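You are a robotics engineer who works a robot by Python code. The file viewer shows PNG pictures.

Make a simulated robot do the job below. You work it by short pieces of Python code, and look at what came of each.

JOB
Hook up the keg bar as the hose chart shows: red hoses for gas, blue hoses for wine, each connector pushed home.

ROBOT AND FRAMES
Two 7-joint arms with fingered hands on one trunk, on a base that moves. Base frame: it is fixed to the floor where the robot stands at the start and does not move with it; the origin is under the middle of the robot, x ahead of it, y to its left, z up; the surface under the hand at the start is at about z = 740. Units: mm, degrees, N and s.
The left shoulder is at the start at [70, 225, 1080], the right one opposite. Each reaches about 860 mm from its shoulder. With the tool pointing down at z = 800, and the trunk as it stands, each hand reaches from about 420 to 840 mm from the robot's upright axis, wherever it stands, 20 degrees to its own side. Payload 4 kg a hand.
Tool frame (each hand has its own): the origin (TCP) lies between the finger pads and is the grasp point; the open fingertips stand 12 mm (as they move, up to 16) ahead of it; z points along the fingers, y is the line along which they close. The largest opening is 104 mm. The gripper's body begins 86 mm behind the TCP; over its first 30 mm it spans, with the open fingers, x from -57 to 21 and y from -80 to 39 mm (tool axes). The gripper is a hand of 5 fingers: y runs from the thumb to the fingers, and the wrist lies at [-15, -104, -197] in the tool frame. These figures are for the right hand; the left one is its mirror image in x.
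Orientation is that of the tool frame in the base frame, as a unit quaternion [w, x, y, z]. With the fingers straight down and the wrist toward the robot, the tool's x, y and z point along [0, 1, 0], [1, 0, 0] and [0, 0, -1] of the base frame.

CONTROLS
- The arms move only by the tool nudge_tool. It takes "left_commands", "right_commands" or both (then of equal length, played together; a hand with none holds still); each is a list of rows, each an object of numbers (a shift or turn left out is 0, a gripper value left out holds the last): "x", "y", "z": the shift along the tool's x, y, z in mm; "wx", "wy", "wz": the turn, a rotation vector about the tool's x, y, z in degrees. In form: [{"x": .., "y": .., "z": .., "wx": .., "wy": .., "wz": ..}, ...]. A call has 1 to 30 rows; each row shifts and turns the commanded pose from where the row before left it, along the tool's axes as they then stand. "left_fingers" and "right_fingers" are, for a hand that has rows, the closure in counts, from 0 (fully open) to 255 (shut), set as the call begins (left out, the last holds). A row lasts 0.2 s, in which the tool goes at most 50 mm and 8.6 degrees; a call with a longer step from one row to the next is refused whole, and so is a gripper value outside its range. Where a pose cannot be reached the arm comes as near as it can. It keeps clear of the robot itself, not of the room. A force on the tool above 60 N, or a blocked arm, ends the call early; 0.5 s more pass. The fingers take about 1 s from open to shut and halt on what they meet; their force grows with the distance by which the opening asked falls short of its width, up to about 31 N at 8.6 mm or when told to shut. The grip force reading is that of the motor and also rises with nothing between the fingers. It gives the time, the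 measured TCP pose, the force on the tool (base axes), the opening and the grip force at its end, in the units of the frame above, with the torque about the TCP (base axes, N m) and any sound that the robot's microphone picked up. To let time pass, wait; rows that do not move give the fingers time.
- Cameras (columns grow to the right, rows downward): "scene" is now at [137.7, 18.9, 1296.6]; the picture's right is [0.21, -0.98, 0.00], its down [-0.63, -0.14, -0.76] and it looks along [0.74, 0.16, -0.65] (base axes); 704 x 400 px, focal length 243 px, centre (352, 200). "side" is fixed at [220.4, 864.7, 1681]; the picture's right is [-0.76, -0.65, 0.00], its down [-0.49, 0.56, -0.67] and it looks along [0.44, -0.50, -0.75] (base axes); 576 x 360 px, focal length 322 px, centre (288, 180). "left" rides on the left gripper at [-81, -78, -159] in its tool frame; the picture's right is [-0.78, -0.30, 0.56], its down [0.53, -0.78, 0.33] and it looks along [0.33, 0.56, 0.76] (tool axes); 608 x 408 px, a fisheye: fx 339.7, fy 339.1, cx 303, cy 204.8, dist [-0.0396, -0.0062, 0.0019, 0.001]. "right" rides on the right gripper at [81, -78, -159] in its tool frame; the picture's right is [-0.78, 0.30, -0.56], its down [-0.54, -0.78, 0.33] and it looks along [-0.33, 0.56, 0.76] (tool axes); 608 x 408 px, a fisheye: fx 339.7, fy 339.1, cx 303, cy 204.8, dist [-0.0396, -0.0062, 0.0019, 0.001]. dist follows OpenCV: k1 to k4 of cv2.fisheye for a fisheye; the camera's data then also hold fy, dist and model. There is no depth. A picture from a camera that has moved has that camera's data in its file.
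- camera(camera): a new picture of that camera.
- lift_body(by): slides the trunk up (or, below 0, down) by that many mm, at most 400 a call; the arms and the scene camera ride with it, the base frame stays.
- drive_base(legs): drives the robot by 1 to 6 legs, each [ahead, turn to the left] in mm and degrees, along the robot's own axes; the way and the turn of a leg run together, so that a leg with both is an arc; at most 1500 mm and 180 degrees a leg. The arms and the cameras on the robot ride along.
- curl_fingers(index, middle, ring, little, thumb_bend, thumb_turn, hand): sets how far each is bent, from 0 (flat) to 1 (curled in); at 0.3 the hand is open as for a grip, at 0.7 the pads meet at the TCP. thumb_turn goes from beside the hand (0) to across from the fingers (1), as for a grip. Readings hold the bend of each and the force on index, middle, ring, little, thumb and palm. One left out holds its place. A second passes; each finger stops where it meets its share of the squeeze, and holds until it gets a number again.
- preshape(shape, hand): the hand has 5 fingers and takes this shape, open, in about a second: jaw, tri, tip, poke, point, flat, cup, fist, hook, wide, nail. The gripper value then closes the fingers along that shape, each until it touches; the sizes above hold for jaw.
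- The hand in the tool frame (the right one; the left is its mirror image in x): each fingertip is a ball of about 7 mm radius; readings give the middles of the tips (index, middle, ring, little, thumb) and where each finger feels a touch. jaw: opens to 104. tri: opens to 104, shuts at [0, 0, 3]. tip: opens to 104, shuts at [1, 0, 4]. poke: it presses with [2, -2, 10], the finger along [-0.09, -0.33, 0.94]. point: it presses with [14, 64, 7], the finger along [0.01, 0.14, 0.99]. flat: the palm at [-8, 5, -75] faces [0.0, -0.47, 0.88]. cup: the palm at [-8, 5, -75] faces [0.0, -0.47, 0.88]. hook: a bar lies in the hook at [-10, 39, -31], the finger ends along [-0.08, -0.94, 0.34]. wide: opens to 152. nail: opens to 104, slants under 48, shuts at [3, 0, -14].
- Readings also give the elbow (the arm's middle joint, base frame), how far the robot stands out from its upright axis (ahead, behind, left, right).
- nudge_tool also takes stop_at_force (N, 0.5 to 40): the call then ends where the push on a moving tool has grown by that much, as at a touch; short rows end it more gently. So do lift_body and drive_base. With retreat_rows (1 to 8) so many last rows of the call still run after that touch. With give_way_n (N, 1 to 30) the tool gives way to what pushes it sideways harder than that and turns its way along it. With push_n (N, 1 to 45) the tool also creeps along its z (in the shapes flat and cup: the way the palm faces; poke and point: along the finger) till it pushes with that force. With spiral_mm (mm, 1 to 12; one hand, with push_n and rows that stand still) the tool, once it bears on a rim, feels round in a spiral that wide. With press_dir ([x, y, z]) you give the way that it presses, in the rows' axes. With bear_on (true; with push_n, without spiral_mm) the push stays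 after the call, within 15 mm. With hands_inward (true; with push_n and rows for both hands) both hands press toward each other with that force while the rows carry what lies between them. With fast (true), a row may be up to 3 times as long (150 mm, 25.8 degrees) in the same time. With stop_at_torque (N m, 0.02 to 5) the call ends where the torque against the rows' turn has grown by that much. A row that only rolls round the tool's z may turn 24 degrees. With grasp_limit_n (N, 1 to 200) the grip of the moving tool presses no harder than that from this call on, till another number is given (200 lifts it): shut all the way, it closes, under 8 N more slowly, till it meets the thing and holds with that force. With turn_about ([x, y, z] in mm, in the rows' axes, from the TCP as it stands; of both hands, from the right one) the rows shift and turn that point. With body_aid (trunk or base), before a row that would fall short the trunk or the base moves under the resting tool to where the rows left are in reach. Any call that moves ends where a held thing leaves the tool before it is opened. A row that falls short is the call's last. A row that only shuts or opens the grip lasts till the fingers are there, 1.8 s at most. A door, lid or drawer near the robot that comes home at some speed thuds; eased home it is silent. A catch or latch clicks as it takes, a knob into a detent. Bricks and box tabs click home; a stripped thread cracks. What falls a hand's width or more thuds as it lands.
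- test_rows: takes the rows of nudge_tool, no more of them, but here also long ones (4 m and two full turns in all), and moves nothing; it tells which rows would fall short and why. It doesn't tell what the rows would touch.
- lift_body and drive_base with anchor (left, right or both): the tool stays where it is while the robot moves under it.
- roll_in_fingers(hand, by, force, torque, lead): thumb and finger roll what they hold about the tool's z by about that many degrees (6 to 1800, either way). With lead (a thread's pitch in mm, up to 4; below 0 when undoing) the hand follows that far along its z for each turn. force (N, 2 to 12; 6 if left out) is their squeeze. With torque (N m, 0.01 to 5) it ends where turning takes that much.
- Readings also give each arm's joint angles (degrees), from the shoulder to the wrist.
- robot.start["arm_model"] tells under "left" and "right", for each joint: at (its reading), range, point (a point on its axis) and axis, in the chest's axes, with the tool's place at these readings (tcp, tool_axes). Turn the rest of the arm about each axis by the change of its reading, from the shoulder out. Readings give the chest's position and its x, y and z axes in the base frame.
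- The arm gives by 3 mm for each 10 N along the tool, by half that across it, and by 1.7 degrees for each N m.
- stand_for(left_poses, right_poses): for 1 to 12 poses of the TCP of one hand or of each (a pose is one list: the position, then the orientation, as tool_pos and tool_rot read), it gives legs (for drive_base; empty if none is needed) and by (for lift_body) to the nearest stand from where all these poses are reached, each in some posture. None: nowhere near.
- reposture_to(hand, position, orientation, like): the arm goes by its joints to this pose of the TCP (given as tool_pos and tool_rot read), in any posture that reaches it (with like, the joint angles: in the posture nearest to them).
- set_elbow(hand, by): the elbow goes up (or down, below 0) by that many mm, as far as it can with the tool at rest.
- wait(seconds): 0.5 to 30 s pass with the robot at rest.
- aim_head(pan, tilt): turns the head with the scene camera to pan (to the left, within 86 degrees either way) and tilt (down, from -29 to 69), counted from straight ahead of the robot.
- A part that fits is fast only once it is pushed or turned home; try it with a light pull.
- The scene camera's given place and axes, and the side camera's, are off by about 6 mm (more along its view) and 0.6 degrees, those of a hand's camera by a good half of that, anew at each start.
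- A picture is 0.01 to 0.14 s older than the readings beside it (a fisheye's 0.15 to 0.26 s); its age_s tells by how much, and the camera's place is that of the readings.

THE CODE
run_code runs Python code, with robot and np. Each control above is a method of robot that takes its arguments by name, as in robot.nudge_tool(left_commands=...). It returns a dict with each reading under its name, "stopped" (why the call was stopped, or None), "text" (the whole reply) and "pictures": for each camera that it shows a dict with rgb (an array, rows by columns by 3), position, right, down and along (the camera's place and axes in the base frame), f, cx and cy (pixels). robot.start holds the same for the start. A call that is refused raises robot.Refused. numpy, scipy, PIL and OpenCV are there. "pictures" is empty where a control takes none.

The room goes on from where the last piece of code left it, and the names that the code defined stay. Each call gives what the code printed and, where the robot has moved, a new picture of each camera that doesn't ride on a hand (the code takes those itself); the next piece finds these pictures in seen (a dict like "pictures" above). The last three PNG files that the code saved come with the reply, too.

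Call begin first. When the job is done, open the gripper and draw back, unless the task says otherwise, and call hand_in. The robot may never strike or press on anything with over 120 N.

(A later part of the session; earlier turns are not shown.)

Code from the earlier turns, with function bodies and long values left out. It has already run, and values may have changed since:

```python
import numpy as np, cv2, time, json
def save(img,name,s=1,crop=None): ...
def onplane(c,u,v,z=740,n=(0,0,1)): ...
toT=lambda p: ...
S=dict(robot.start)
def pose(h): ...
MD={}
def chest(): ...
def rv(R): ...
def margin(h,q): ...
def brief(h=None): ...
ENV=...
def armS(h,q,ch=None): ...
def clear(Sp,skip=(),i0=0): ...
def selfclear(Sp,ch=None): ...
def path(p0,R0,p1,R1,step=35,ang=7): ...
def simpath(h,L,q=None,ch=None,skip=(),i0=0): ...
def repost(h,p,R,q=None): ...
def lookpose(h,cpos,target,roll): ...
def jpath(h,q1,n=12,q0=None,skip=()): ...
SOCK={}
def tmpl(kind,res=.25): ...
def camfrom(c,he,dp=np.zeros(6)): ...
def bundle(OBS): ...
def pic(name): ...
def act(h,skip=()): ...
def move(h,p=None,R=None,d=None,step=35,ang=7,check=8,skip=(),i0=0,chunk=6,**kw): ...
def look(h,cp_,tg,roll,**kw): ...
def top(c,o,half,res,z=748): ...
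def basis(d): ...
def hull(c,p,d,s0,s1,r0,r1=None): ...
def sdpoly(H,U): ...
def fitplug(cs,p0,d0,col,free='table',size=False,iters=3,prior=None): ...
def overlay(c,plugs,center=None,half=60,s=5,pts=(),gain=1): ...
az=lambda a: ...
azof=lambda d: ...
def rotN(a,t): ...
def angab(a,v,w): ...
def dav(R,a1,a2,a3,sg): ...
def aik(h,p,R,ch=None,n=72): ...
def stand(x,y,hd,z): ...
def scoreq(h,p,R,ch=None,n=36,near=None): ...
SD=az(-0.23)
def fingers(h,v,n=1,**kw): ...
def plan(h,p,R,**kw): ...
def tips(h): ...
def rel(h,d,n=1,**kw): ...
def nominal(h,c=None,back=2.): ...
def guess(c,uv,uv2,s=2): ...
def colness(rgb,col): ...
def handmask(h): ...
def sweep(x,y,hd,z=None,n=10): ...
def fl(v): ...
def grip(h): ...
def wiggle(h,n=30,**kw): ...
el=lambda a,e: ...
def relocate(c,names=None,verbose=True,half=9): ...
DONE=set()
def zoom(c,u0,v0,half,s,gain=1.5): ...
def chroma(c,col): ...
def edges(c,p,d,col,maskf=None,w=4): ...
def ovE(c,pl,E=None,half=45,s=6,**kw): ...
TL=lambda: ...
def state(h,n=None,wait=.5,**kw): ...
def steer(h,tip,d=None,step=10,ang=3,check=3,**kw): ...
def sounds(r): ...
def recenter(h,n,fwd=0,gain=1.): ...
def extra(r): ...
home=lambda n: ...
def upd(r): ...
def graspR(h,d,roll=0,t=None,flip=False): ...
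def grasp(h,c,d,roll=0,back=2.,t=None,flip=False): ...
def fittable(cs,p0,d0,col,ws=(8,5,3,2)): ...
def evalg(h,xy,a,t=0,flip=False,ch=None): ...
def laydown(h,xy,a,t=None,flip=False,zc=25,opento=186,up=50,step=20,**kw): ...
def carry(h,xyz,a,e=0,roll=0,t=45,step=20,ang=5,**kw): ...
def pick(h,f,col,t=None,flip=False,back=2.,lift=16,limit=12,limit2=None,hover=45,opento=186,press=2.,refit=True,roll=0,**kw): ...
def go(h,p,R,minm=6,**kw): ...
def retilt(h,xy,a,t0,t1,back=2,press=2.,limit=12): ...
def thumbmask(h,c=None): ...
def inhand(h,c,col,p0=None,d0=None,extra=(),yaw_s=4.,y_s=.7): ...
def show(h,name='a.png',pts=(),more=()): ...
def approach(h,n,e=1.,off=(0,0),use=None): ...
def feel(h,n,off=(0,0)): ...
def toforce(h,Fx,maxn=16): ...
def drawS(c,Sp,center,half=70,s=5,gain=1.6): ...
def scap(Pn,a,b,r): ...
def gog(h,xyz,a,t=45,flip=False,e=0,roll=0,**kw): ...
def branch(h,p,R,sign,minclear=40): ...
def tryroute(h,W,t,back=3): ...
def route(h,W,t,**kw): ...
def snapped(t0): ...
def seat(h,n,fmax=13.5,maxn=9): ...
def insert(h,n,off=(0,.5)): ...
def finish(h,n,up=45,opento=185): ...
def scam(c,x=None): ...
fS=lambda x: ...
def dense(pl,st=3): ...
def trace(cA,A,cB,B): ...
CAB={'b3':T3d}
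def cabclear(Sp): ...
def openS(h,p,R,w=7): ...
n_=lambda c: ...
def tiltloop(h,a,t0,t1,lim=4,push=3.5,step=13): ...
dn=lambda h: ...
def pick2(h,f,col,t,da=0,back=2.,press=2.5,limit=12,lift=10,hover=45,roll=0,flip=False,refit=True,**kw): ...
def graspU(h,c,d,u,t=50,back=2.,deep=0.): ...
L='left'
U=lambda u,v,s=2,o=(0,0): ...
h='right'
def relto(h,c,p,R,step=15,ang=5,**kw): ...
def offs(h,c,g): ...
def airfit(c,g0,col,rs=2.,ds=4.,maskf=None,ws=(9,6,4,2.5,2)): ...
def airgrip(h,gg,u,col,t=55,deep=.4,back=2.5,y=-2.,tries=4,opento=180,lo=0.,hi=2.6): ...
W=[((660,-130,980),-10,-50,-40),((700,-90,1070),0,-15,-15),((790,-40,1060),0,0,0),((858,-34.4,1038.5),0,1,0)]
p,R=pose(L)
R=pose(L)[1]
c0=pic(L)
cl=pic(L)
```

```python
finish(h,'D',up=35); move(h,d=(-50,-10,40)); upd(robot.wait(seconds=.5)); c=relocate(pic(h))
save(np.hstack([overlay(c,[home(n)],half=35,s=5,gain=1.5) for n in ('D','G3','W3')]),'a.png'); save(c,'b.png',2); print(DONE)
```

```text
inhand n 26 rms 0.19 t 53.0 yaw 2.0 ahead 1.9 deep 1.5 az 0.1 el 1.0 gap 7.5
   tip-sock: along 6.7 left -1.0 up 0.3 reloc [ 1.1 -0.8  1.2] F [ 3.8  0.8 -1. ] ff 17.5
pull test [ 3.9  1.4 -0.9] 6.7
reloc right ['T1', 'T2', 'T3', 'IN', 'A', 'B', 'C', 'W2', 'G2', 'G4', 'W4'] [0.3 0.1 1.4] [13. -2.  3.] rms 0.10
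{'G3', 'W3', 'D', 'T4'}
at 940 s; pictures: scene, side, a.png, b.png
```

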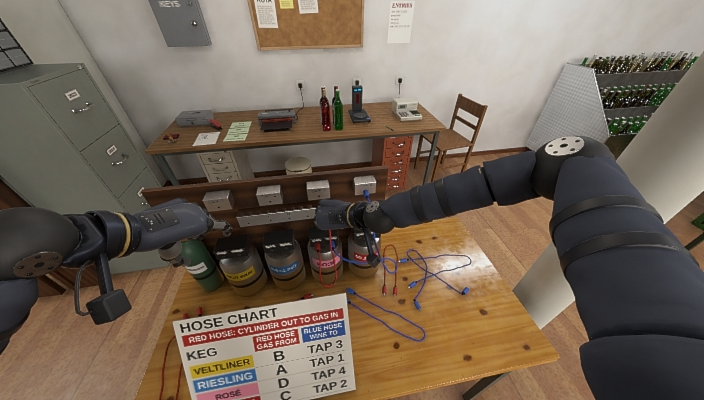

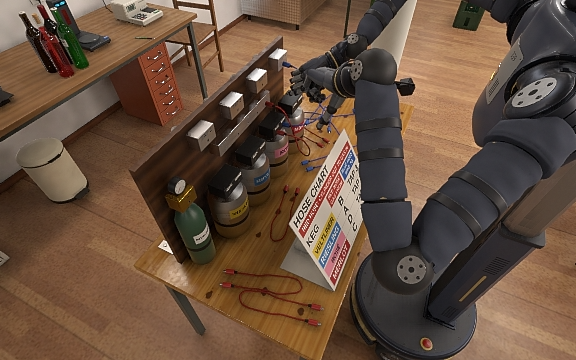

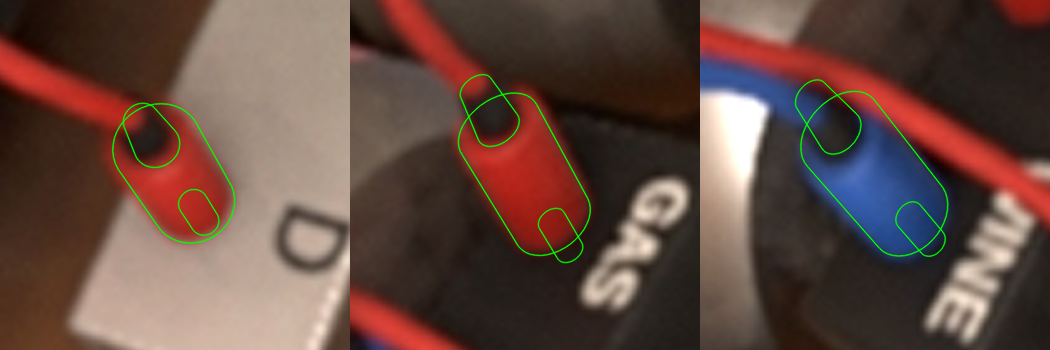

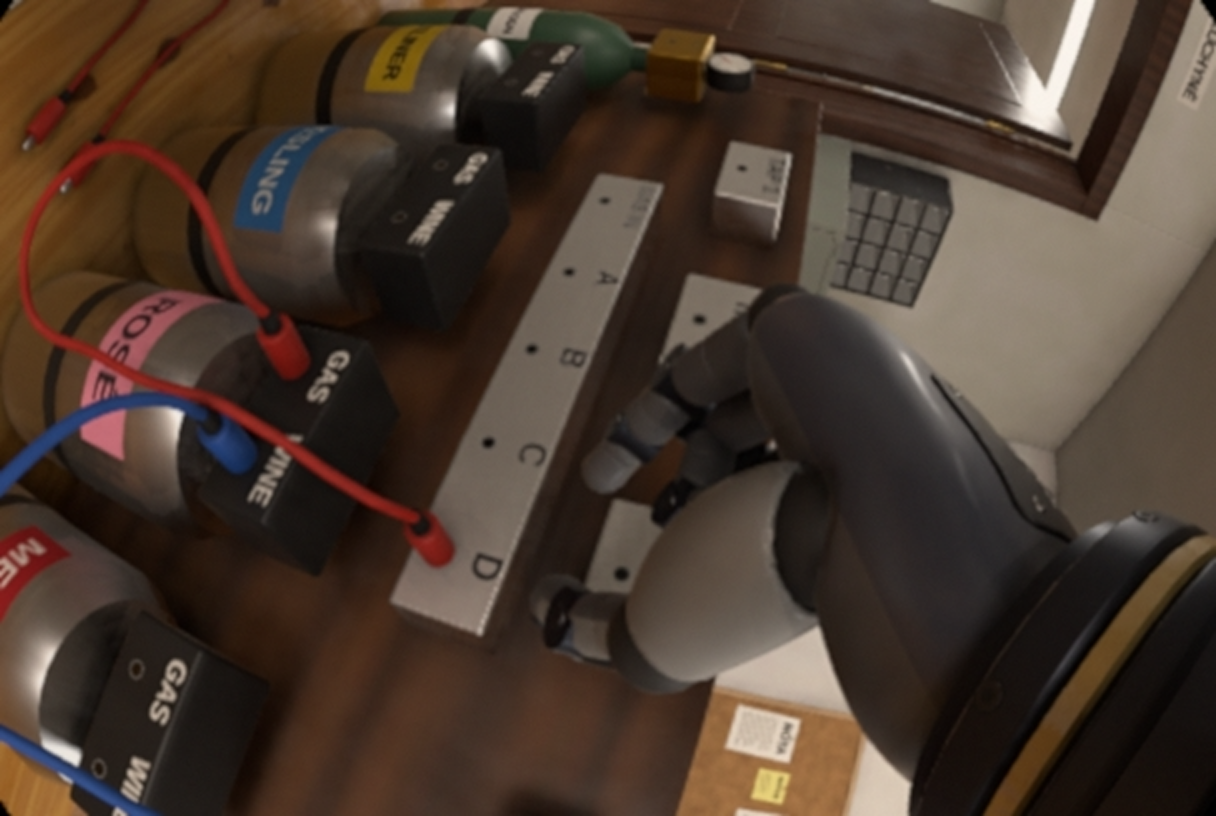

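```python
c_a=c
move(h,*grasp(h,(720,-230,1200),az(0),t=30))
cl=look(L,(690,250,1150),(760,60,830),0) if False else None
for ro in (0,45,90,135,180,-135,-90,-45):
    P=lookpose(L,np.array([690,260,1180.]),(770,40,800),ro); s=simpath(L,path(*pose(L),*P)); print(ro,s['ok'],s['clear'],s['margin'],s['pair'],round(np.degrees(np.linalg.norm(rv(pose(L)[1].T@P[1])))))
```

```text
0 True (47.2, 'chart', 1) 15 343 56
45 True (58.6, 'heads', 7) 16 339 50
90 True (75.9, 'heads', 1) 14 331 75
135 True (59.0, 'chart', 3) 12 305 112
180 True (36.8, 'chart', 7) 11 300 152
-135 True (3.3, 'chart', 7) 10 345 167
-90 True (10.6, 'chart', 8) 11 344 126
-45 True (26.2, 'chart', 1) 12 344 87
at 945 s; pictures: scene, side
```

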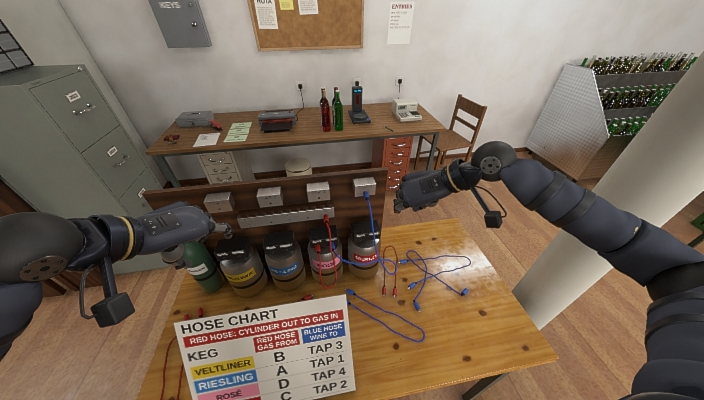

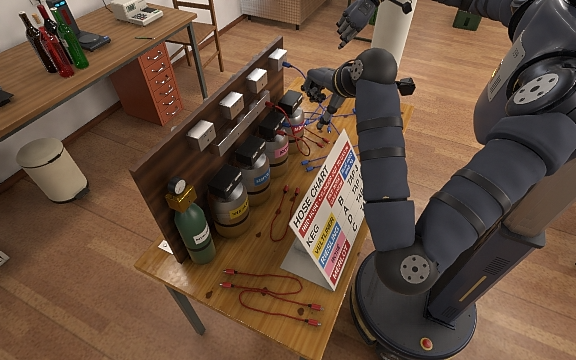

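```python
move(L,(770,170,1080),graspR(L,az(10),0,t=15)); upd(robot.wait(seconds=.5)); cl=relocate(pic(L)); cr=relocate(pic('right')); cs=scam(pic('scene'))
save(cl,'a.png',2); save(cr,'b.png',2); save(cs,'c.png',6,crop=(280,190,420,330)); brief()
```

```text
reloc left ['T3', 'IN', 'W2', 'G2', 'W1'] [ 0.3 -0.5  1.2] [ 1. -1. -1.] rms 0.09
relocate: too few 1
left p [ 768.9  169.8 1081.1] F [-0.1 -0.1 -0.4] gap 66.7 ff [0.0, 0.0, 0.0, 0.1, 0.0, 0.0] q [45, 34, -37, 88, 71, -74, -55] el [ 447.  402. 1190.]
right p [ 718.5 -231.7 1200.2] F [-0.1 -0.4  0. ] gap 31.1 ff [0.0, 0.1, 0.1, 0.0, 0.0, 0.1] q [56, 63, -48, 109, 94, -60, -63] el [ 384. -512. 1302.]
at 947 s; pictures: scene, side, a.png, b.png, c.png
```

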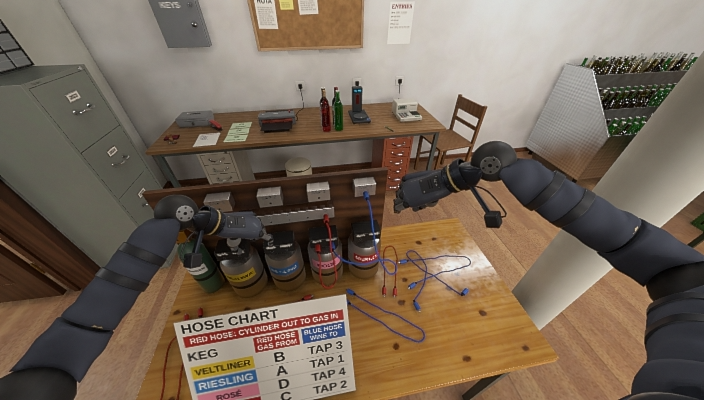

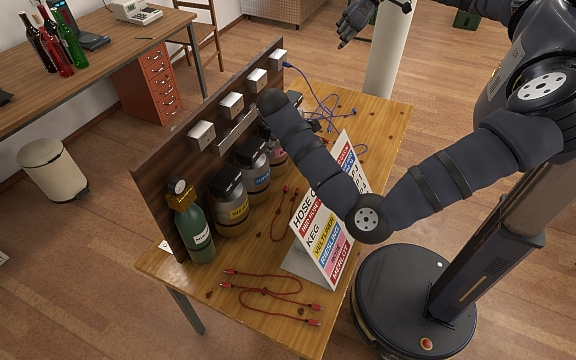

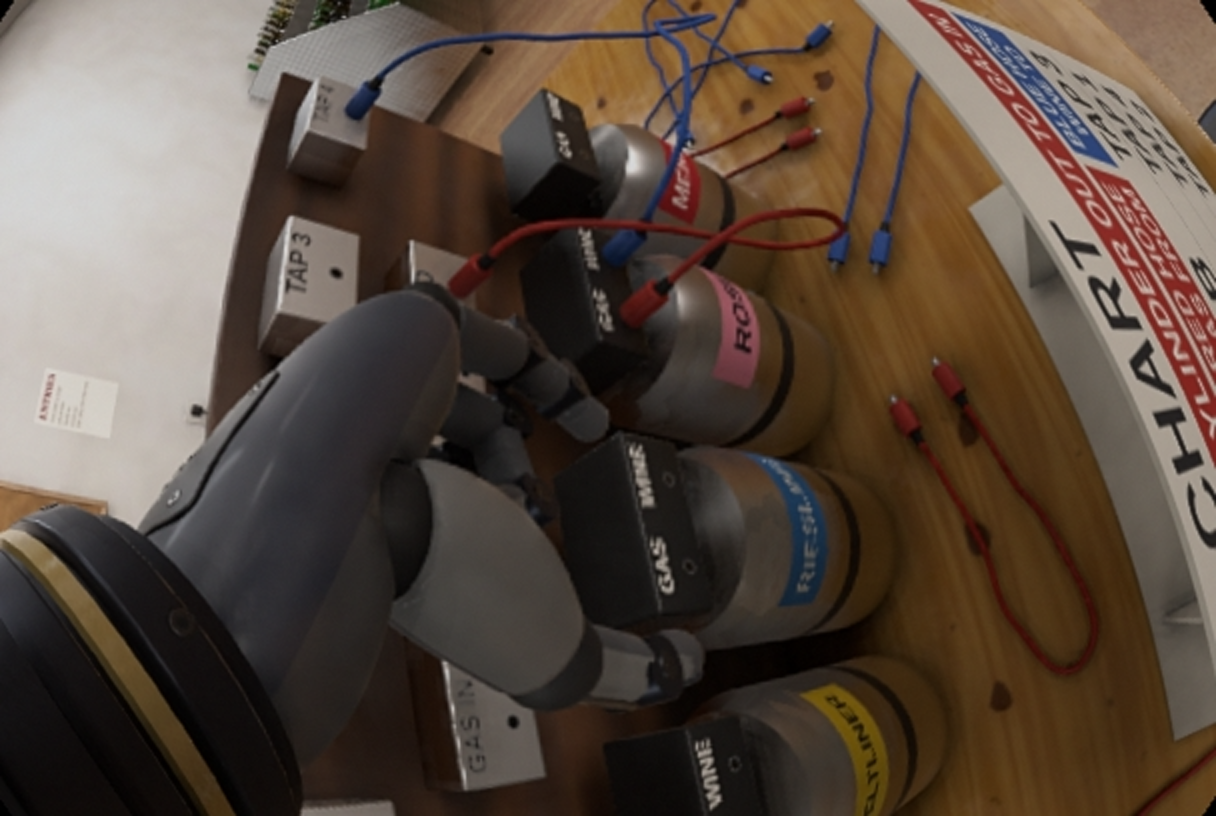

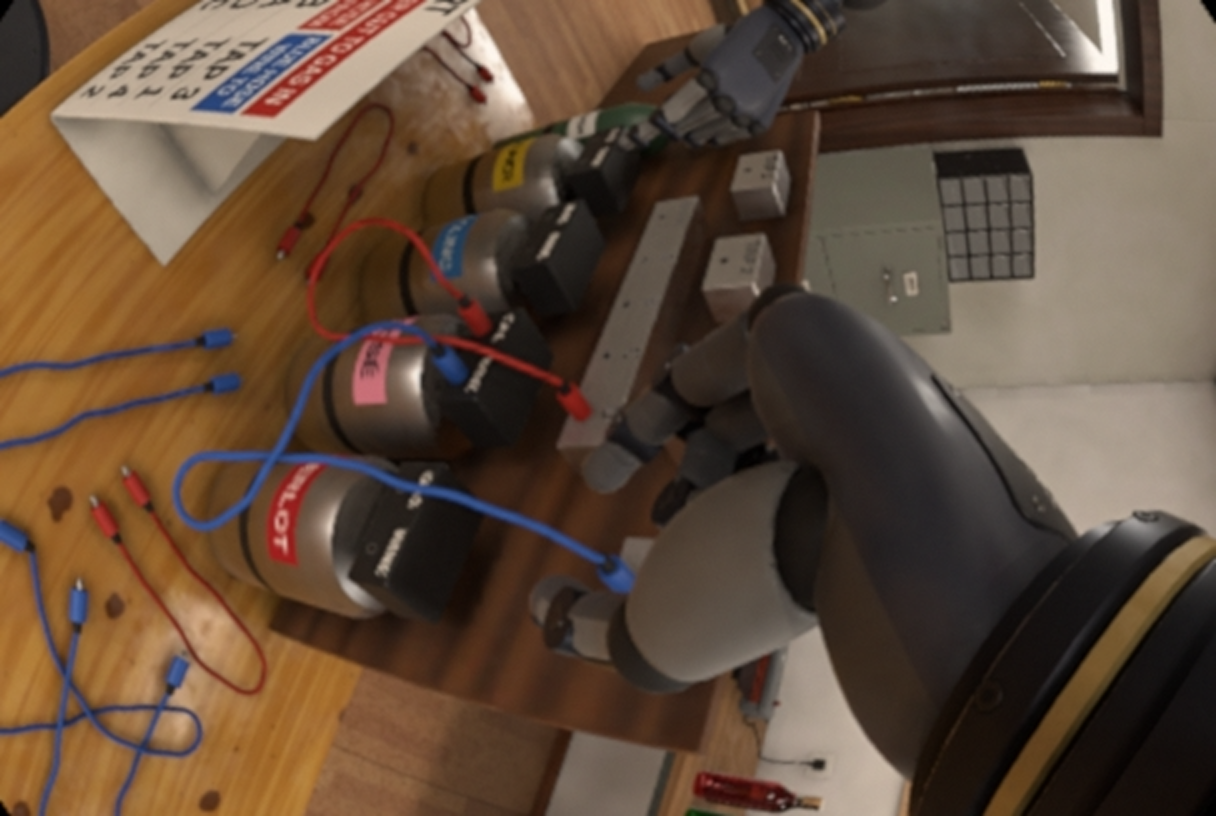

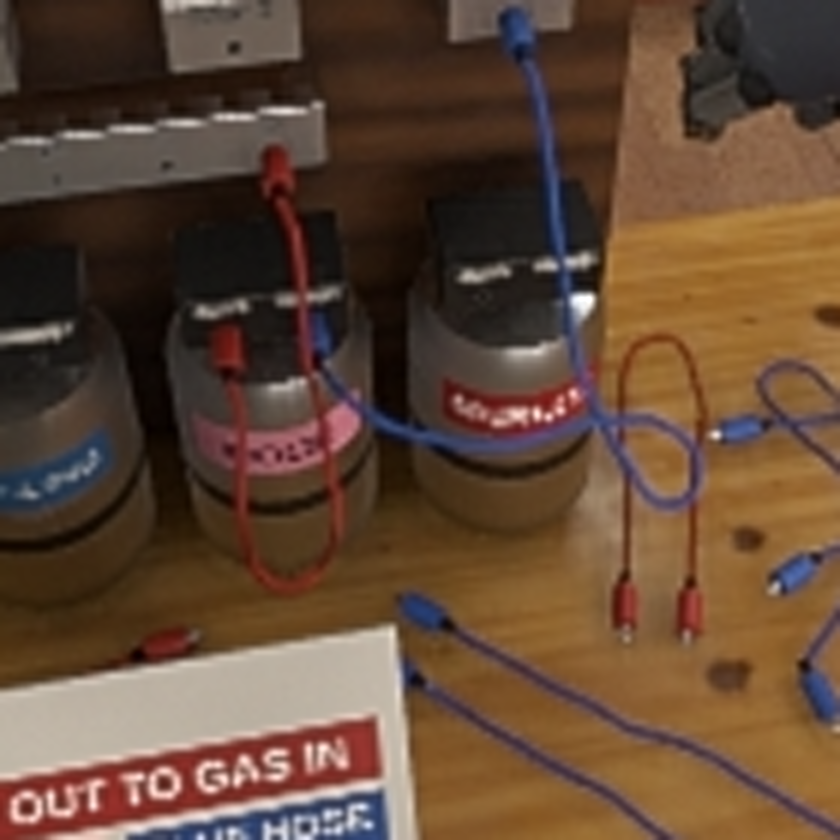

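```python
px=lambda A,s=2,o=(0,0):(np.array(A,float)+.5)/s-.5+o
CAB['r3']=trace(cl,px([(665,283),(700,255),(750,220),(800,210),(835,218),(838,235),(800,245),(750,243),(700,235),(640,227),(560,224),(515,233),(488,260)]),cr,px([(463,300),(440,275),(412,238),(378,221),(345,232),(320,262),(312,300),(325,332),(380,338),(460,342),(510,362),(560,385)]))
print(CAB['r3'][::5].round().tolist()); print(CAB['b3'][::5].round().tolist())
def seeplug(c,uv,uv2,col,s=2):
    f=guess(c,uv,uv2,s); f=fittable([c],f[0],f[1],col,(6,4,2.5,2)); print(f[0],round(azof(f[1]),1),round(f[2],2),len(f[3][0])); return f
fa=seeplug(cl,(904,417),(918,440),'r'); fb=seeplug(cl,(948,379),(962,400),'r'); save(overlay(cl,[fa,fb],half=40,s=7,gain=1.5),'a.png')
for f in (fa,fb):
  for hh,fl_ in (('right',False),('left',True)):
    for t in (0,10,20,30,45):
        row=[]
        for ro in (-20,-10,0,10,20):
            P=grasp(hh,f[0],f[1],ro,t=t,flip=fl_); A=openS(hh,*P); row.append((round(clear(A,('table',))[0]),round(clear(A[2:],[k for k in ENV if k!='table'])[0]),cabclear(A)['r3'][0]))
        print(f[0][0].round(),hh,t,row)
```

```text
[[811.0, 3.0, 963.0], [788.0, 1.0, 961.0], [764.0, 1.0, 959.0], [743.0, 2.0, 955.0], [726.0, 2.0, 939.0], [730.0, -21.0, 880.0], [760.0, -38.0, 859.0], [781.0, -47.0, 872.0], [793.0, -45.0, 903.0], [802.0, -43.0, 933.0], [810.0, -41.0, 961.0], [820.0, -39.0, 985.0], [833.0, -41.0, 1006.0], [847.0, -42.0, 1023.0], [866.0, -37.0, 1033.0]]
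[[760.0, -74.0, 966.0], [747.0, -101.0, 963.0], [738.0, -128.0, 966.0], [737.0, -157.0, 970.0], [742.0, -192.0, 966.0], [733.0, -241.0, 925.0], [722.0, -220.0, 914.0], [756.0, -184.0, 978.0], [781.0, -178.0, 1016.0], [801.0, -175.0, 1047.0], [819.0, -176.0, 1072.0], [839.0, -175.0, 1092.0], [858.0, -172.0, 1108.0]]
[782.   63.1 747.9] -80.4 0.25 31
[738.6  54.7 747.9] -79.8 0.32 31
782.0 right 0 [(-19, 7, 28), (-7, 14, 14), (8, 16, -4), (3, 10, -4), (-3, 4, -1)]
782.0 right 10 [(-23, 6, 43), (-12, 14, 37), (5, 16, 24), (0, 10, 23), (-8, 3, 31)]
782.0 right 20 [(-23, 6, 61), (-13, 12, 59), (3, 15, 54), (-2, 8, 52), (-11, 2, 61)]
782.0 right 30 [(-19, 4, 79), (-10, 11, 79), (1, 13, 79), (-4, 7, 80), (-10, 0, 86)]
782.0 right 45 [(-3, 0, 100), (3, 7, 104), (-1, 10, 111), (-4, 3, 115), (-6, -3, 119)]
782.0 left 0 [(-1, 4, 12), (6, 10, -1), (6, 16, -9), (-11, 14, 15), (-23, 7, 41)]
782.0 left 10 [(-3, 4, 3), (6, 10, -4), (4, 16, -13), (-13, 14, 18), (-24, 6, 46)]
782.0 left 20 [(-7, 3, 23), (2, 10, 15), (5, 16, 11), (-10, 12, 30), (-20, 6, 57)]
782.0 left 30 [(-10, 2, 53), (-1, 9, 44), (5, 15, 42), (-4, 11, 55), (-11, 4, 75)]
782.0 left 45 [(-10, -6, 98), (-3, -3, 89), (1, 1, 88), (7, 4, 98), (10, 0, 112)]
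739.0 right 0 [(-51, 7, 43), (-44, 14, 29), (-27, 16, 17), (-3, 10, -1), (26, 4, -10)]
739.0 right 10 [(-46, 6, 49), (-49, 14, 43), (-32, 16, 35), (-8, 10, 25), (20, 3, 20)]
739.0 right 20 [(-46, 6, 58), (-50, 12, 56), (-34, 15, 56), (-11, 8, 50), (16, 2, 49)]
739.0 right 30 [(-50, 4, 71), (-48, 11, 69), (-33, 13, 72), (-12, 7, 74), (13, 0, 74)]
739.0 right 45 [(-42, 0, 86), (-36, 7, 88), (-25, 10, 93), (-9, 3, 99), (12, -3, 106)]
739.0 left 0 [(21, 4, -15), (-8, 10, 1), (-31, 16, 31), (-49, 14, 55), (-47, 7, 70)]
739.0 left 10 [(16, 4, -15), (-11, 10, 1), (-34, 16, 30), (-51, 14, 60), (-46, 6, 81)]
739.0 left 20 [(14, 3, 10), (-12, 10, 15), (-33, 16, 40), (-48, 12, 67), (-49, 6, 91)]
739.0 left 30 [(12, 2, 41), (-11, 9, 43), (-29, 15, 60), (-42, 11, 83), (-49, 4, 103)]
739.0 left 45 [(12, -6, 86), (-5, -3, 88), (-18, 1, 100), (-26, 4, 116), (-29, 0, 121)]
at 947 s; pictures: a.png
```

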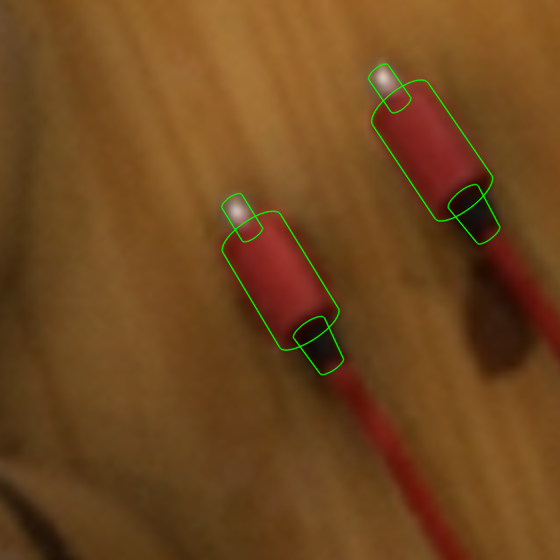

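```python
pts=np.array([onplane(cl,*u_,742.5) for u_ in px([(1000,600),(1025,640),(1048,665),(1066,671),(1085,657),(1095,625),(1082,585)])]); print(pts.round())
cp=pts[3]; dv=pts[2]-pts[4]; print(azof(dv))
for t in (0,10,20):
    P=grasp(L,(cp[0],cp[1],748),az(azof(dv)),t=t,back=0); print(t,clear(openS(L,*P),('table',)),scoreq(L,*P,near=np.array(S['left_joint angles'])))
    for st in [(230,0,0,1300),(290,0,0,1300),(290,0,0,1380)]: print('   ',st,scoreq(L,*P,ch=stand(*st)))
```

```text
[[761. 216. 742.]
 [751. 249. 742.]
 [739. 273. 742.]
 [727. 282. 742.]
 [712. 278. 742.]
 [699. 260. 742.]
 [700. 230. 742.]]
-10.128751468461111
0 (31.5, 'kegs', 13) (-99, None)
    (230, 0, 0, 1300) (9.134524656936074, array([ 68.7,  -2. , 132.2,  48.3,  95.7,  77.9,  21.3]))
    (290, 0, 0, 1300) (15.486032284498872, array([  69.6,   43.6, -129.6,   67.1,  -22.3,   41.9,   56.1]))
    (290, 0, 0, 1380) (15.749631230956368, array([ 57.1,  -0.7, 131.3,  43.4, 103. ,  73.6,  16.6]))
10 (25.5, 'chart', 18) (-99, None)
    (230, 0, 0, 1300) (0.5177563266504165, array([  72. ,   37.9, -137.3,   59.2,   -1.8,   40.3,   37.5]))
    (290, 0, 0, 1300) (9.338165986051953, array([  70.8,   47.6, -132.5,   74.6,  -12.8,   31.3,   40.7]))
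    (290, 0, 0, 1380) (6.573076240160466, array([  59.5,   35.5, -136.3,   53.6,    8. ,   37.3,   24.1]))
20 (18.0, 'chart', 18) (-99, None)
    (230, 0, 0, 1300) (-1.6493384582213864, array([ 53.1,  49.4, -99.9,  66.4, -36.3,  35.9,  46. ]))
    (290, 0, 0, 1300) (1.6897226976131676, array([  61.2,   54.9, -118.6,   79.7,  -18.4,   25.1,   32.7]))
    (290, 0, 0, 1380) (-1.9529308924859263, array([  54. ,   42. , -125.1,   59.5,    8.5,   30.9,    9.9]))
at 947 s; pictures: none, as the robot has not moved
```

```python
res=[]
for st in [(290,0,0,1300),(290,0,-15,1330),(290,0,15,1300),(290,120,0,1300),(250,200,0,1300)]:
    best=[]
    for a in (-40,-25,-10,5):
        for t in (-20,-10,0,10):
            P=grasp(L,(cp[0],cp[1],748),az(a),t=t,back=0); cl_=clear(openS(L,*P),('table',))[0]; sc_,q=scoreq(L,*P,ch=stand(*st),n=24)
            best.append((round(min(sc_,cl_)),a,t,round(sc_),round(cl_),None if q is None else q.round().astype(int).tolist()))
    best.sort(key=lambda b:-b[0]); print(st,best[:3])
print(MD['left']['rng'].T)
```

```text
(290, 0, 0, 1300) [(19, -40, 10, 19, 22, [69, 41, -128, 63, -29, 53, 32]), (19, -25, 0, 19, 19, [69, 40, -128, 62, -29, 52, 50]), (17, 5, -10, 17, 20, [67, 43, -126, 63, -21, 44, 72])]
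(290, 0, -15, 1330) [(22, -40, 10, 24, 22, [51, 60, -110, 67, -34, 49, 29]), (20, -10, 0, 20, 32, [49, 62, -110, 71, -26, 39, 52]), (20, 5, -10, 21, 20, [47, 61, -106, 67, -25, 41, 68])]
(290, 0, 15, 1300) [(9, -40, 10, 9, 22, [69, -14, 133, 42, 80, 79, -1]), (9, -25, 0, 9, 19, [68, -14, 133, 40, 80, 78, 18]), (9, 5, -10, 9, 20, [68, -13, 133, 44, 91, 75, 42])]
(290, 120, 0, 1300) [(24, -25, 10, 24, 33, [58, 40, -106, 76, -56, 39, 69]), (24, -10, 0, 24, 32, [58, 39, -105, 74, -58, 38, 88]), (22, -40, 10, 24, 22, [58, 36, -104, 70, -57, 51, 57])]
(250, 200, 0, 1300) [(25, -25, 10, 25, 33, [60, 26, -108, 66, -54, 39, 73]), (25, -10, 0, 25, 32, [60, 25, -107, 64, -55, 39, 92]), (22, -40, 10, 24, 22, [59, 22, -105, 57, -55, 53, 60])]
[[ -66.  -23. -147.    2. -164. -115. -172.]
 [ 170.  147.  147.  144.  164.  115.  172.]]
at 947 s; pictures: none, as the robot has not moved
```

```python
def basepose():
    cp_,cR=chest(); return cp_[0],cp_[1],azof(cR[:,0]),cp_[2]
def drive(legs,minc=40):
    x,y,hd,z=basepose(); w=(1e9,)
    for a,t in legs:
        n=int(max(2,abs(a)/25,abs(t)/4))
        for i in range(n):
            hd+=t/n/2; x+=a/n*np.cos(np.radians(hd)); y+=a/n*np.sin(np.radians(hd)); hd+=t/n/2
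            for hh in('left','right'): w=min(w,clear(armS(hh,S[hh+'_joint angles'],stand(x,y,hd,z)))+(hh,),key=lambda a:a[0])
    print('sweep',w,'to',round(x),round(y),round(hd))
    if w[0]<minc: raise Exception('sweep too near')
    r=upd(robot.drive_base(legs=[[float(a),float(t)] for a,t in legs])); print('base',np.round(basepose(),1),r['stopped'])
def trunk(z):
    r=upd(robot.lift_body(by=float(z-chest()[0][2]))); print('chest',chest()[0][2].round(),r['stopped'])
move(L,(660,330,1200),graspR(L,az(5),0,t=0)); move('right',(640,-260,1230),graspR('right',az(0),t=30))
drive([[116,0],[0,-15]]); trunk(1330); brief()
Pc=grasp(L,(cp[0],cp[1],748),az(-10),t=0,back=0)
for z in (1100,1000,900,800,752): print(z,scoreq(L,[cp[0],cp[1],z],Pc[1],near=np.array([49,62,-110,71,-26,39,52])))
plan(L,[cp[0],cp[1],1100],Pc[1])
```

```text
sweep (68.5, 'taps', 0, 'left') to 287 1 -15
base [ 284.4    0.2  -14.6 1380.8] None
chest 1330.0 None
left p [ 843.   193.2 1147.7] F [-0.4 -0.2 -0.8] gap 66.7 ff [0.0, 0.0, 0.0, 0.1, 0.0, 0.0] q [46, 56, -23, 92, 100, -100, -58] el [ 625.  422. 1212.]
right p [ 670.4 -371.9 1180.3] F [-0.3 -0.2 -0.4] gap 31.1 ff [0.1, 0.1, 0.1, 0.0, 0.1, 0.1] q [52, 80, -44, 122, 104, -57, -63] el [ 280. -564. 1296.]
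1100 (33.346411728615806, array([ 45.7,  95.9, -55. , 110.7, -52.4,  69.7, 100.6]))
1000 (38.07273960506984, array([-24.3,  93.2,  -2.7, 105.9, -52.4,  55.7,  90. ]))
900 (44.2336268726257, array([ 29.4,  80.3, -64.6,  95.7, -58.2,  51.4,  84.1]))
800 (30.21861583398734, array([  51.4,   68.7, -103.9,   79.6,  -38.5,   40.6,   63.7]))
752 (18.743373492192394, array([  50.2,   61.1, -110.2,   69.2,  -26.2,   39.6,   52.4]))
left plan {'ok': True, 'clear': (47.4, 'taps', 7), 'self': 232, 'pair': 510, 'margin': 17, 'q': array([-25.1,  78.1,  27.7, 110.6, 115.5, -83.1, -70.9])} best (33.346411728615806, array([ 45.7,  95.9, -55. , 110.7, 127.5, -69.7, -79.3]))
at 955 s; pictures: scene, side
```

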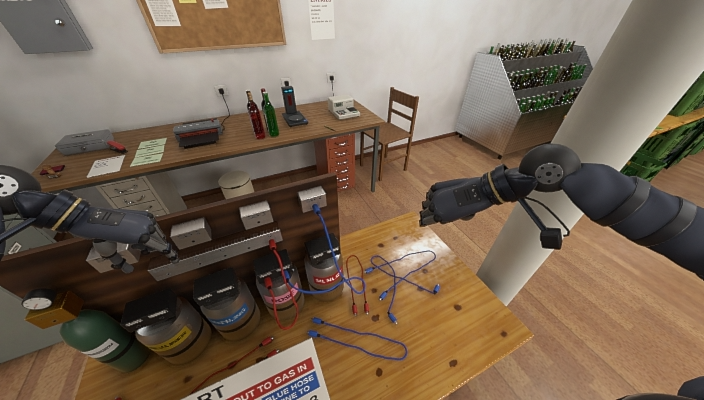

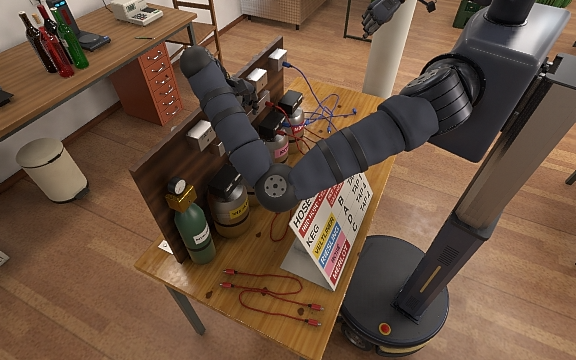

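```python
def trunk(z,minc=35):
    x,y,hd,z0=basepose(); w=sweep(x,y,hd,z)
    if w[0]<minc: raise Exception('trunk sweep %s'%(w,))
    r=upd(robot.lift_body(by=float(z-z0))); print('chest',chest()[0][2].round(),r['stopped'])
def beststart(h,Ps,n=24,skip=('table',),ch=None,show=4,i0=0):
    """postures at Ps[0] ranked by how the straight moves through the rest go"""
    Q,E=aik(h,*Ps[0],ch,n); out=[]; Lp=[]
    for a,b in zip(Ps,Ps[1:]): Lp+=path(*a,*b,45,10)
    for q in Q:
        A=armS(h,q,ch)
        if margin(h,q)<8 or selfclear(A,ch)<15 or clear(A,skip,i0)[0]<10: continue
        s=simpath(h,Lp,q=q,ch=ch,skip=skip,i0=i0)
        if s['ok']: out.append((min(s['margin']*1.5,s['clear'][0],s['self']+10,margin(h,q)*1.5,60)-.002*np.abs(q-np.array(S[h+'_joint angles'])).sum(),q,s))
    out.sort(key=lambda o:-o[0])
    for o in out[:show]: print(round(o[0],1),o[1].round(),o[2]['clear'],'mg',o[2]['margin'],'self',o[2]['self'],o[2]['q'].round(),jpath(h,o[1]) if ch is None else '')
    return out
Ph=(np.array([cp[0],cp[1],1060.]),Pc[1]); out=beststart(L,[Ph,Pc],n=36,show=8)
```

```text
-2.9 [  7.  99. -27. 109. 132. -60. -87.] (-2.5, 'chart', 18) mg 37 self 210 [   7.   54.  -36.   69.  104.  -59. -107.] ((34.1, 'taps', 7), 223, 499)
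-3.0 [ 73.  93. -87. 109. 124. -67. -81.] (-2.5, 'chart', 18) mg 19 self 230 [  43.   62.  -99.   69.  145.  -41. -123.] ((38.3, 'taps', 7), 223, 499)
-3.6 [ 99.  -7. 112. 109.  84. 104.  -6.] (-2.5, 'chart', 18) mg 13 self 136 [ 64.   6. 134.  69. 108.  82.   1.] ((38.3, 'taps', 7), 144, 390)
-3.6 [107.  -3. 119. 109.  79.  96.  -4.] (-2.5, 'chart', 18) mg 6 self 148 [ 67.  10. 141.  69. 100.  77.  -0.] ((38.3, 'taps', 7), 143, 421)
-3.6 [113.   1. 125. 109.  74.  88.  -2.] (-2.5, 'chart', 18) mg 1 self 151 [ 69.  12. 146.  69.  96.  73.  -1.] ((38.3, 'taps', 7), 141, 451)
-3.6 [  7.  99. -27. 109. -48.  60.  93.] (-2.5, 'chart', 18) mg 37 self 210 [  7.  54. -36.  69. -76.  59.  73.] ((-23.8, 'board', 5), 223, 499)
-3.6 [119.   6. 131. 109.  68.  80.   0.] (-2.5, 'chart', 18) mg 1 self 153 [ 69.  13. 146.  69.  96.  73.  -1.] ((38.3, 'taps', 7), 142, 478)
-3.6 [125.  11. 136. 109.  61.  72.   4.] (-2.5, 'chart', 18) mg 1 self 155 [ 69.  13. 146.  69.  96.  73.  -1.] ((38.3, 'taps', 7), 147, 499)
at 955 s; pictures: none, as the robot has not moved
```

```python
for a,t,dx in ((-10,-8,8),(-20,-5,10),(-10,-10,0)):
    Pc=grasp(L,(cp[0],cp[1],748),az(a),t=t,back=0); Ph=(np.array([cp[0]+dx,cp[1],1060.]),Pc[1]); Pm=(np.array([cp[0]+dx,cp[1],800.]),Pc[1]); print(a,t,dx); out=beststart(L,[Ph,Pm,Pc],n=36,show=3)
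```

```text
-10 -8 8
6.2 [  96.   87. -110.  102.  126.  -74.  -78.] (6.7, 'cyl', 17) mg 9 self 221 [  54.   56. -116.   62.  155.  -48. -122.] ((38.3, 'taps', 7), 223, 494)
5.6 [ 98.  -6. 112. 102.  80. 105.   4.] (6.7, 'cyl', 17) mg 13 self 135 [ 62.   7. 132.  62. 102.  83.  13.] ((38.3, 'taps', 7), 145, 390)
5.6 [105.  -3. 119. 102.  74.  97.   6.] (6.7, 'cyl', 17) mg 7 self 146 [ 66.  10. 140.  62.  94.  78.  12.] ((38.3, 'taps', 7), 145, 419)
-20 -5 10
3.5 [  99.   86. -113.  102.  126.  -77.  -87.] (4.0, 'cyl', 17) mg 12 self 220 [  56.   55. -118.   62.  152.  -50. -128.] ((38.3, 'taps', 7), 223, 493)
2.9 [ 98.  -8. 112. 102.  77. 104.  -5.] (4.0, 'cyl', 17) mg 14 self 133 [ 62.   6. 131.  62.  99.  83.   5.] ((38.3, 'taps', 7), 144, 383)
2.9 [105.  -4. 119. 102.  72.  97.  -3.] (4.0, 'cyl', 17) mg 8 self 144 [ 66.   9. 139.  62.  91.  78.   4.] ((38.3, 'taps', 7), 143, 412)
-10 -10 0
7.6 [  96.   88. -110.  103.  126.  -75.  -77.] (8.1, 'cyl', 17) mg 10 self 219 [  54.   55. -115.   60.  154.  -50. -120.] ((38.3, 'taps', 7), 223, 494)
7.0 [ 98.  -7. 112. 103.  79. 105.   5.] (8.1, 'cyl', 17) mg 13 self 135 [ 62.   7. 132.  60. 100.  83.  16.] ((38.3, 'taps', 7), 145, 388)
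7.0 [105.  -3. 120. 103.  73.  97.   7.] (8.1, 'cyl', 17) mg 7 self 146 [ 65.  10. 140.  60.  92.  78.  15.] ((38.3, 'taps', 7), 145, 418)
at 955 s; pictures: none, as the robot has not moved
```

```python
for a,t,x,y in ((-5,-5,735,215),(0,-8,730,215),(5,-8,730,230),(10,-10,730,240)):
    Pc=grasp(L,(cp[0],cp[1],748),az(a),t=t,back=0); Ph=(np.array([x,y,1060.]),Pc[1]); Pm=(np.array([x,y,785.]),Pc[1]); print(a,t,x,y); out=beststart(L,[Ph,Pm,Pc],n=36,show=3)
```

```text
-5 -5 735 215
7.4 [ 56.  85. -67. 112. 118. -64. -63.] (7.7, 'kegs', 16) mg 34 self 224 [  29.   60.  -74.   67.  128.  -49. -108.] ((36.4, 'taps', 7), 223, 490)
6.5 [ 56.  85. -67. 112. -62.  64. 117.] (7.7, 'kegs', 16) mg 34 self 224 [ 29.  60. -74.  67. -52.  49.  72.] ((-18.9, 'board', 2), 223, 440)
6.3 [111. -11. 126. 112.  82.  91.  10.] (7.7, 'kegs', 16) mg 5 self 135 [ 66.  10. 141.  67.  99.  77.   9.] ((38.3, 'taps', 7), 126, 387)
0 -8 730 215
6.7 [ 47.  85. -59. 112. 118. -64. -57.] (7.0, 'chart', 18) mg 34 self 221 [  24.   59.  -66.   65.  125.  -51. -102.] ((34.8, 'taps', 7), 223, 493)
5.9 [103. -15. 119. 112.  87. 100.  14.] (7.0, 'chart', 18) mg 10 self 133 [ 63.   7. 134.  65. 107.  82.  16.] ((38.3, 'taps', 7), 126, 353)
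5.8 [110. -11. 126. 112.  82.  91.  15.] (7.0, 'chart', 18) mg 5 self 136 [ 66.  11. 141.  65. 100.  77.  15.] ((38.3, 'taps', 7), 128, 390)
5 -8 730 230
-0.4 [104. -12. 119. 113.  88.  99.  16.] (0.7, 'chart', 18) mg 10 self 138 [ 64.   8. 136.  67. 108.  81.  18.] ((38.3, 'taps', 7), 133, 372)
-0.5 [111.  -7. 126. 113.  83.  90.  16.] (0.7, 'chart', 18) mg 3 self 140 [ 67.  12. 143.  67. 101.  76.  16.] ((38.3, 'taps', 7), 131, 409)
-0.5 [118.  -2. 132. 113.  77.  82.  18.] (0.7, 'chart', 18) mg 1 self 140 [ 68.  13. 146.  67.  99.  74.  16.] ((38.3, 'taps', 7), 131, 444)
10 -10 730 240
-1.2 [ 97. -13. 112. 112.  93. 107.  19.] (-0.1, 'chart', 18) mg 11 self 130 [ 60.   6. 131.  67. 116.  85.  24.] ((38.3, 'taps', 7), 138, 355)
-1.2 [  97.  -13.  112.  112.  -87. -107. -161.] (-0.1, 'chart', 18) mg 10 self 130 [  60.    6.  131.   67.  -64.  -85. -156.] ((-3.3, 'cyl', 0), 138, 355)
-1.2 [105.  -9. 119. 112.  88.  98.  19.] (-0.1, 'chart', 18) mg 9 self 142 [ 64.  10. 138.  67. 108.  80.  22.] ((38.3, 'taps', 7), 137, 386)
at 955 s; pictures: none, as the robot has not moved
```

```python
for a,t in ((-10,0),(-10,5),(-20,5)):
    Pc=grasp(L,(cp[0],cp[1],748),az(a),t=t,back=0); R=Pc[1]; Ps=[(np.array(v,float),R) for v in ((700,380,1080),(700,380,790),(cp[0],cp[1],790))]+[Pc]; print(a,t); out=beststart(L,Ps,n=36,show=4)
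```

```text
-10 0
19.2 [  44.  106.  -65.  103.  137.  -71. -102.] (19.6, 'chart', 18) mg 20 self 229 [  35.   62.  -85.   69.  136.  -44. -118.] ((37.6, 'taps', 7), 223, 499)
18.5 [ 44. 106. -65. 103. -43.  71.  78.] (19.6, 'chart', 18) mg 43 self 229 [ 35.  62. -85.  69. -44.  44.  62.] ((-21.9, 'board', 2), 223, 499)
18.4 [ 73. 104. -86. 103. -51.  77.  84.] (19.6, 'chart', 18) mg 33 self 229 [  51.   61. -111.   69.  -25.   39.   52.] ((-21.7, 'board', 1), 223, 499)
13.5 [  23.  110.  -52.  103.  145.  -66. -108.] (14.0, 'chart', 21) mg 21 self 225 [  22.   60.  -65.   69.  123.  -49. -112.] ((36.5, 'taps', 7), 223, 499)
-10 5
12.3 [  51.  108.  -72.  105.  137.  -68. -105.] (12.8, 'chart', 18) mg 10 self 234 [  40.   64.  -96.   73.  147.  -37. -128.] ((38.3, 'taps', 7), 223, 499)
12.3 [  31.  111.  -59.  105.  145.  -63. -112.] (12.8, 'chart', 18) mg 19 self 232 [  27.   64.  -76.   73.  133.  -40. -121.] ((37.4, 'taps', 7), 223, 499)
11.7 [ 31. 111. -59. 105. -35.  63.  68.] (12.8, 'chart', 18) mg 40 self 232 [ 27.  64. -77.  73. -47.  40.  59.] ((-22.5, 'board', 5), 223, 499)
11.7 [ 51. 108. -72. 105. -43.  68.  75.] (12.8, 'chart', 18) mg 41 self 234 [ 40.  64. -96.  73. -33.  37.  52.] ((-23.9, 'board', 2), 223, 499)
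-20 5
22.8 [ 72. 104. -86. 103. -51.  79.  73.] (24.0, 'chart', 4) mg 34 self 229 [  50.   61. -111.   69.  -28.   41.   43.] ((-20.9, 'board', 1), 223, 499)
21.2 [  43.  106.  -64.  103.  137.  -73. -112.] (21.6, 'chart', 21) mg 22 self 229 [  34.   62.  -84.   69.  134.  -46. -128.] ((38.1, 'taps', 7), 223, 499)
20.5 [ 43. 106. -64. 103. -43.  73.  68.] (21.6, 'chart', 21) mg 43 self 229 [ 34.  62. -84.  69. -46.  46.  52.] ((-21.1, 'board', 2), 223, 499)
13.0 [  72.  104.  -86.  103.  129.  -79. -107.] (24.0, 'chart', 4) mg 9 self 229 [  50.   61. -111.   69.  152.  -41. -137.] ((38.3, 'taps', 7), 223, 499)
at 955 s; pictures: none, as the robot has not moved
```

```python
Pc=grasp(L,(cp[0],cp[1],748),az(-15),t=2,back=0); R=Pc[1]; Ps=[(np.array(v,float),R) for v in ((700,380,1080),(700,380,790),(cp[0],cp[1],790))]+[Pc]
fingers(L,186,1); move(L,(740,300,1150),R); out=beststart(L,Ps,n=48,show=3)
q=[o for o in out if o[1][5]<0][0][1]; print(jpath(L,q)); repost(L,*Ps[0],q); brief(L)
move(L,*Ps[1],check=10,skip=('table',),chunk=3); brief(L); move(L,*Ps[2],check=10,skip=('table',),chunk=2); brief(L); print(act(L,('table',)))
upd(robot.wait(seconds=.5)); c=pic(L); save(overlay(c,[],center=cp,half=110,s=4,pts=list(pts),gain=1.4),'a.png')
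```

```text
23.9 [  50.  105.  -69.  102.  135.  -74. -105.] (24.4, 'chart', 21) mg 19 self 229 [  38.   62.  -90.   69.  138.  -44. -124.] ((84.2, 'chart', 0), 259, 567)
23.9 [ 72. 104. -85. 102. -51.  79.  79.] (25.3, 'chart', 18) mg 34 self 229 [  50.   61. -110.   69.  -28.   41.   48.] ((1.1, 'board', 0), 259, 580)
23.1 [ 50. 105. -69. 102. -45.  74.  75.] (24.4, 'chart', 21) mg 43 self 229 [ 38.  62. -90.  69. -42.  44.  56.] ((-4.9, 'board', 0), 259, 580)
((84.2, 'chart', 0), 259, 567)
left p [ 700.2  380.2 1081. ] F [0.4 0.3 0.1] gap 29.2 ff [0.0, 0.0, 0.1, 0.0, 0.0, 0.1] q [48, 105, -68, 103, 135, -74, -105] el [ 443.  524. 1379.]
left p [700.9 377.7 788. ] F [ 0.2 -0.6  0.5] gap 29.2 ff [0.0, 0.0, 0.0, 0.0, 0.1, 0.0] q [33, 73, -87, 70, 144, -52, -135] el [ 546.  483. 1236.]
left p [726.4 284.  792.1] F [-0.1 -0.6  0. ] gap 29.2 ff [0.0, 0.0, 0.0, 0.0, 0.1, 0.0] q [39, 68, -87, 78, 132, -45, -117] el [ 571.  469. 1216.]
((22.7, 'chart', 18), (44.5, 'chart', 21))
at 967 s; pictures: scene, side, a.png
```

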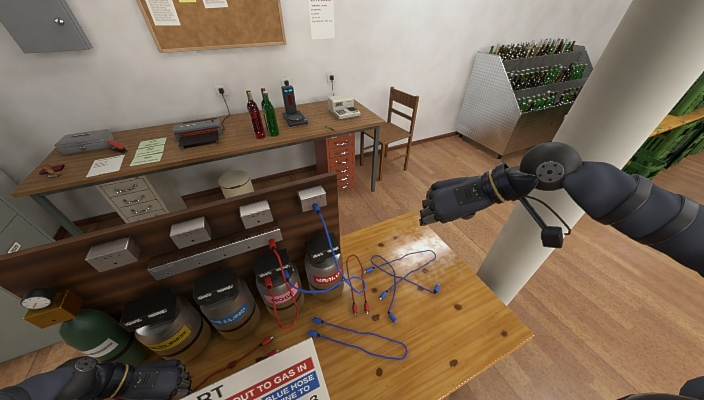

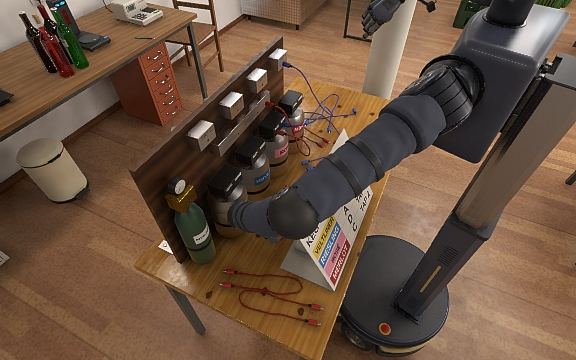

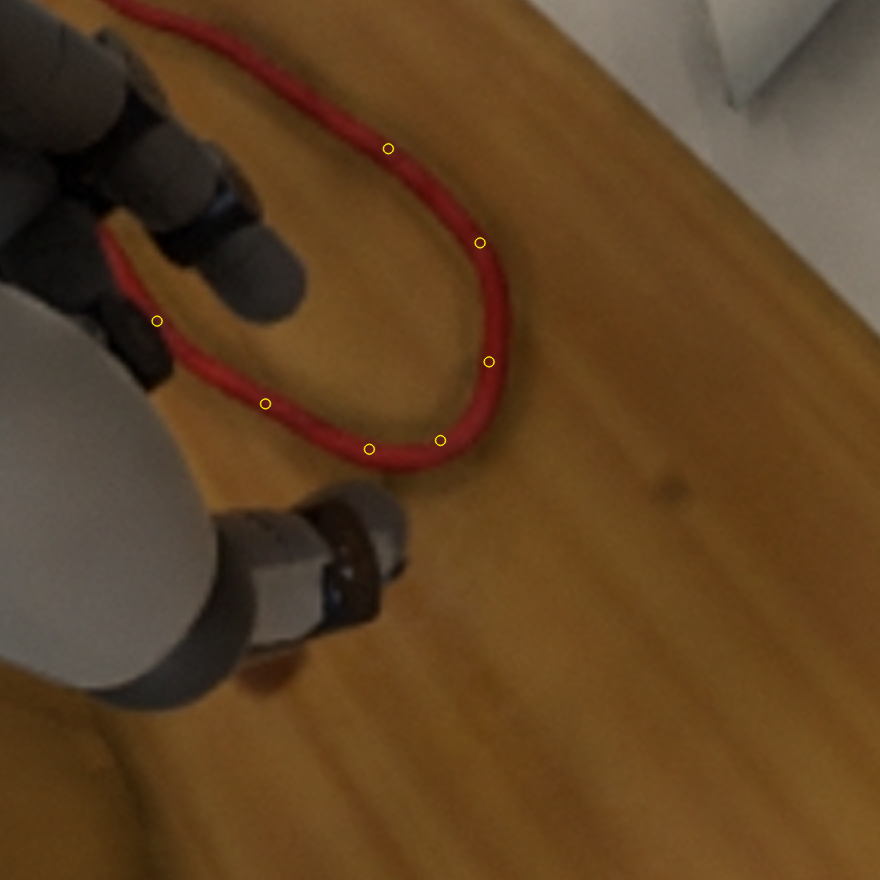

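```python
relto(L,c,[727,284,762],R,stop_at_force=4); r=rel(L,(0,0,-16),6,stop_at_force=3); print(pose(L)[0],S['left_finger forces'])
rel(L,(0,0,-1.5),1); fingers(L,255,8,grasp_limit_n=12); grip(L); c0=pic(L)
rel(L,(0,0,24),3); upd(robot.wait(seconds=.5)); c1=pic(L); grip(L); print(toT(S['left_mean force']))
save(np.hstack([c0['rgb'][100:380,170:470],c1['rgb'][100:380,170:470]])*1.4,'a.png',2) if False else save(np.clip(np.hstack([c0['rgb'][100:380,170:470],c1['rgb'][100:380,170:470]])*1.5,0,255),'a.png',2)
```

```text
[726.2 283.1 752.4] [0.1, 0.1, 0.0, 0.0, 0.4, 0.0]
left t 972.2 gap 0.0 [3.8, 0.0, 0.1, 0.0, 1.1, 0.0] tips [[-1.3, 5.2, 4.1], [7.6, -3.4, -48.9], [0.3, -7.3, 2.6]] touch [[-3.7, 8.8, 11.6], None, None, None, [-4.0, -10.3, 12.2]]
left t 973.9 gap 0.0 [0.1, 0.1, 0.0, 0.0, 0.0, 0.0] tips [[-1.3, 5.2, 4.1], [8.5, -3.3, -59.3], [0.3, -7.3, 2.6]] touch [[-3.7, 8.8, 11.6], None, None, None, [-4.0, -10.3, 12.2]]
[ 0.2  0.  -0. ]
at 974 s; pictures: scene, side, a.png
```

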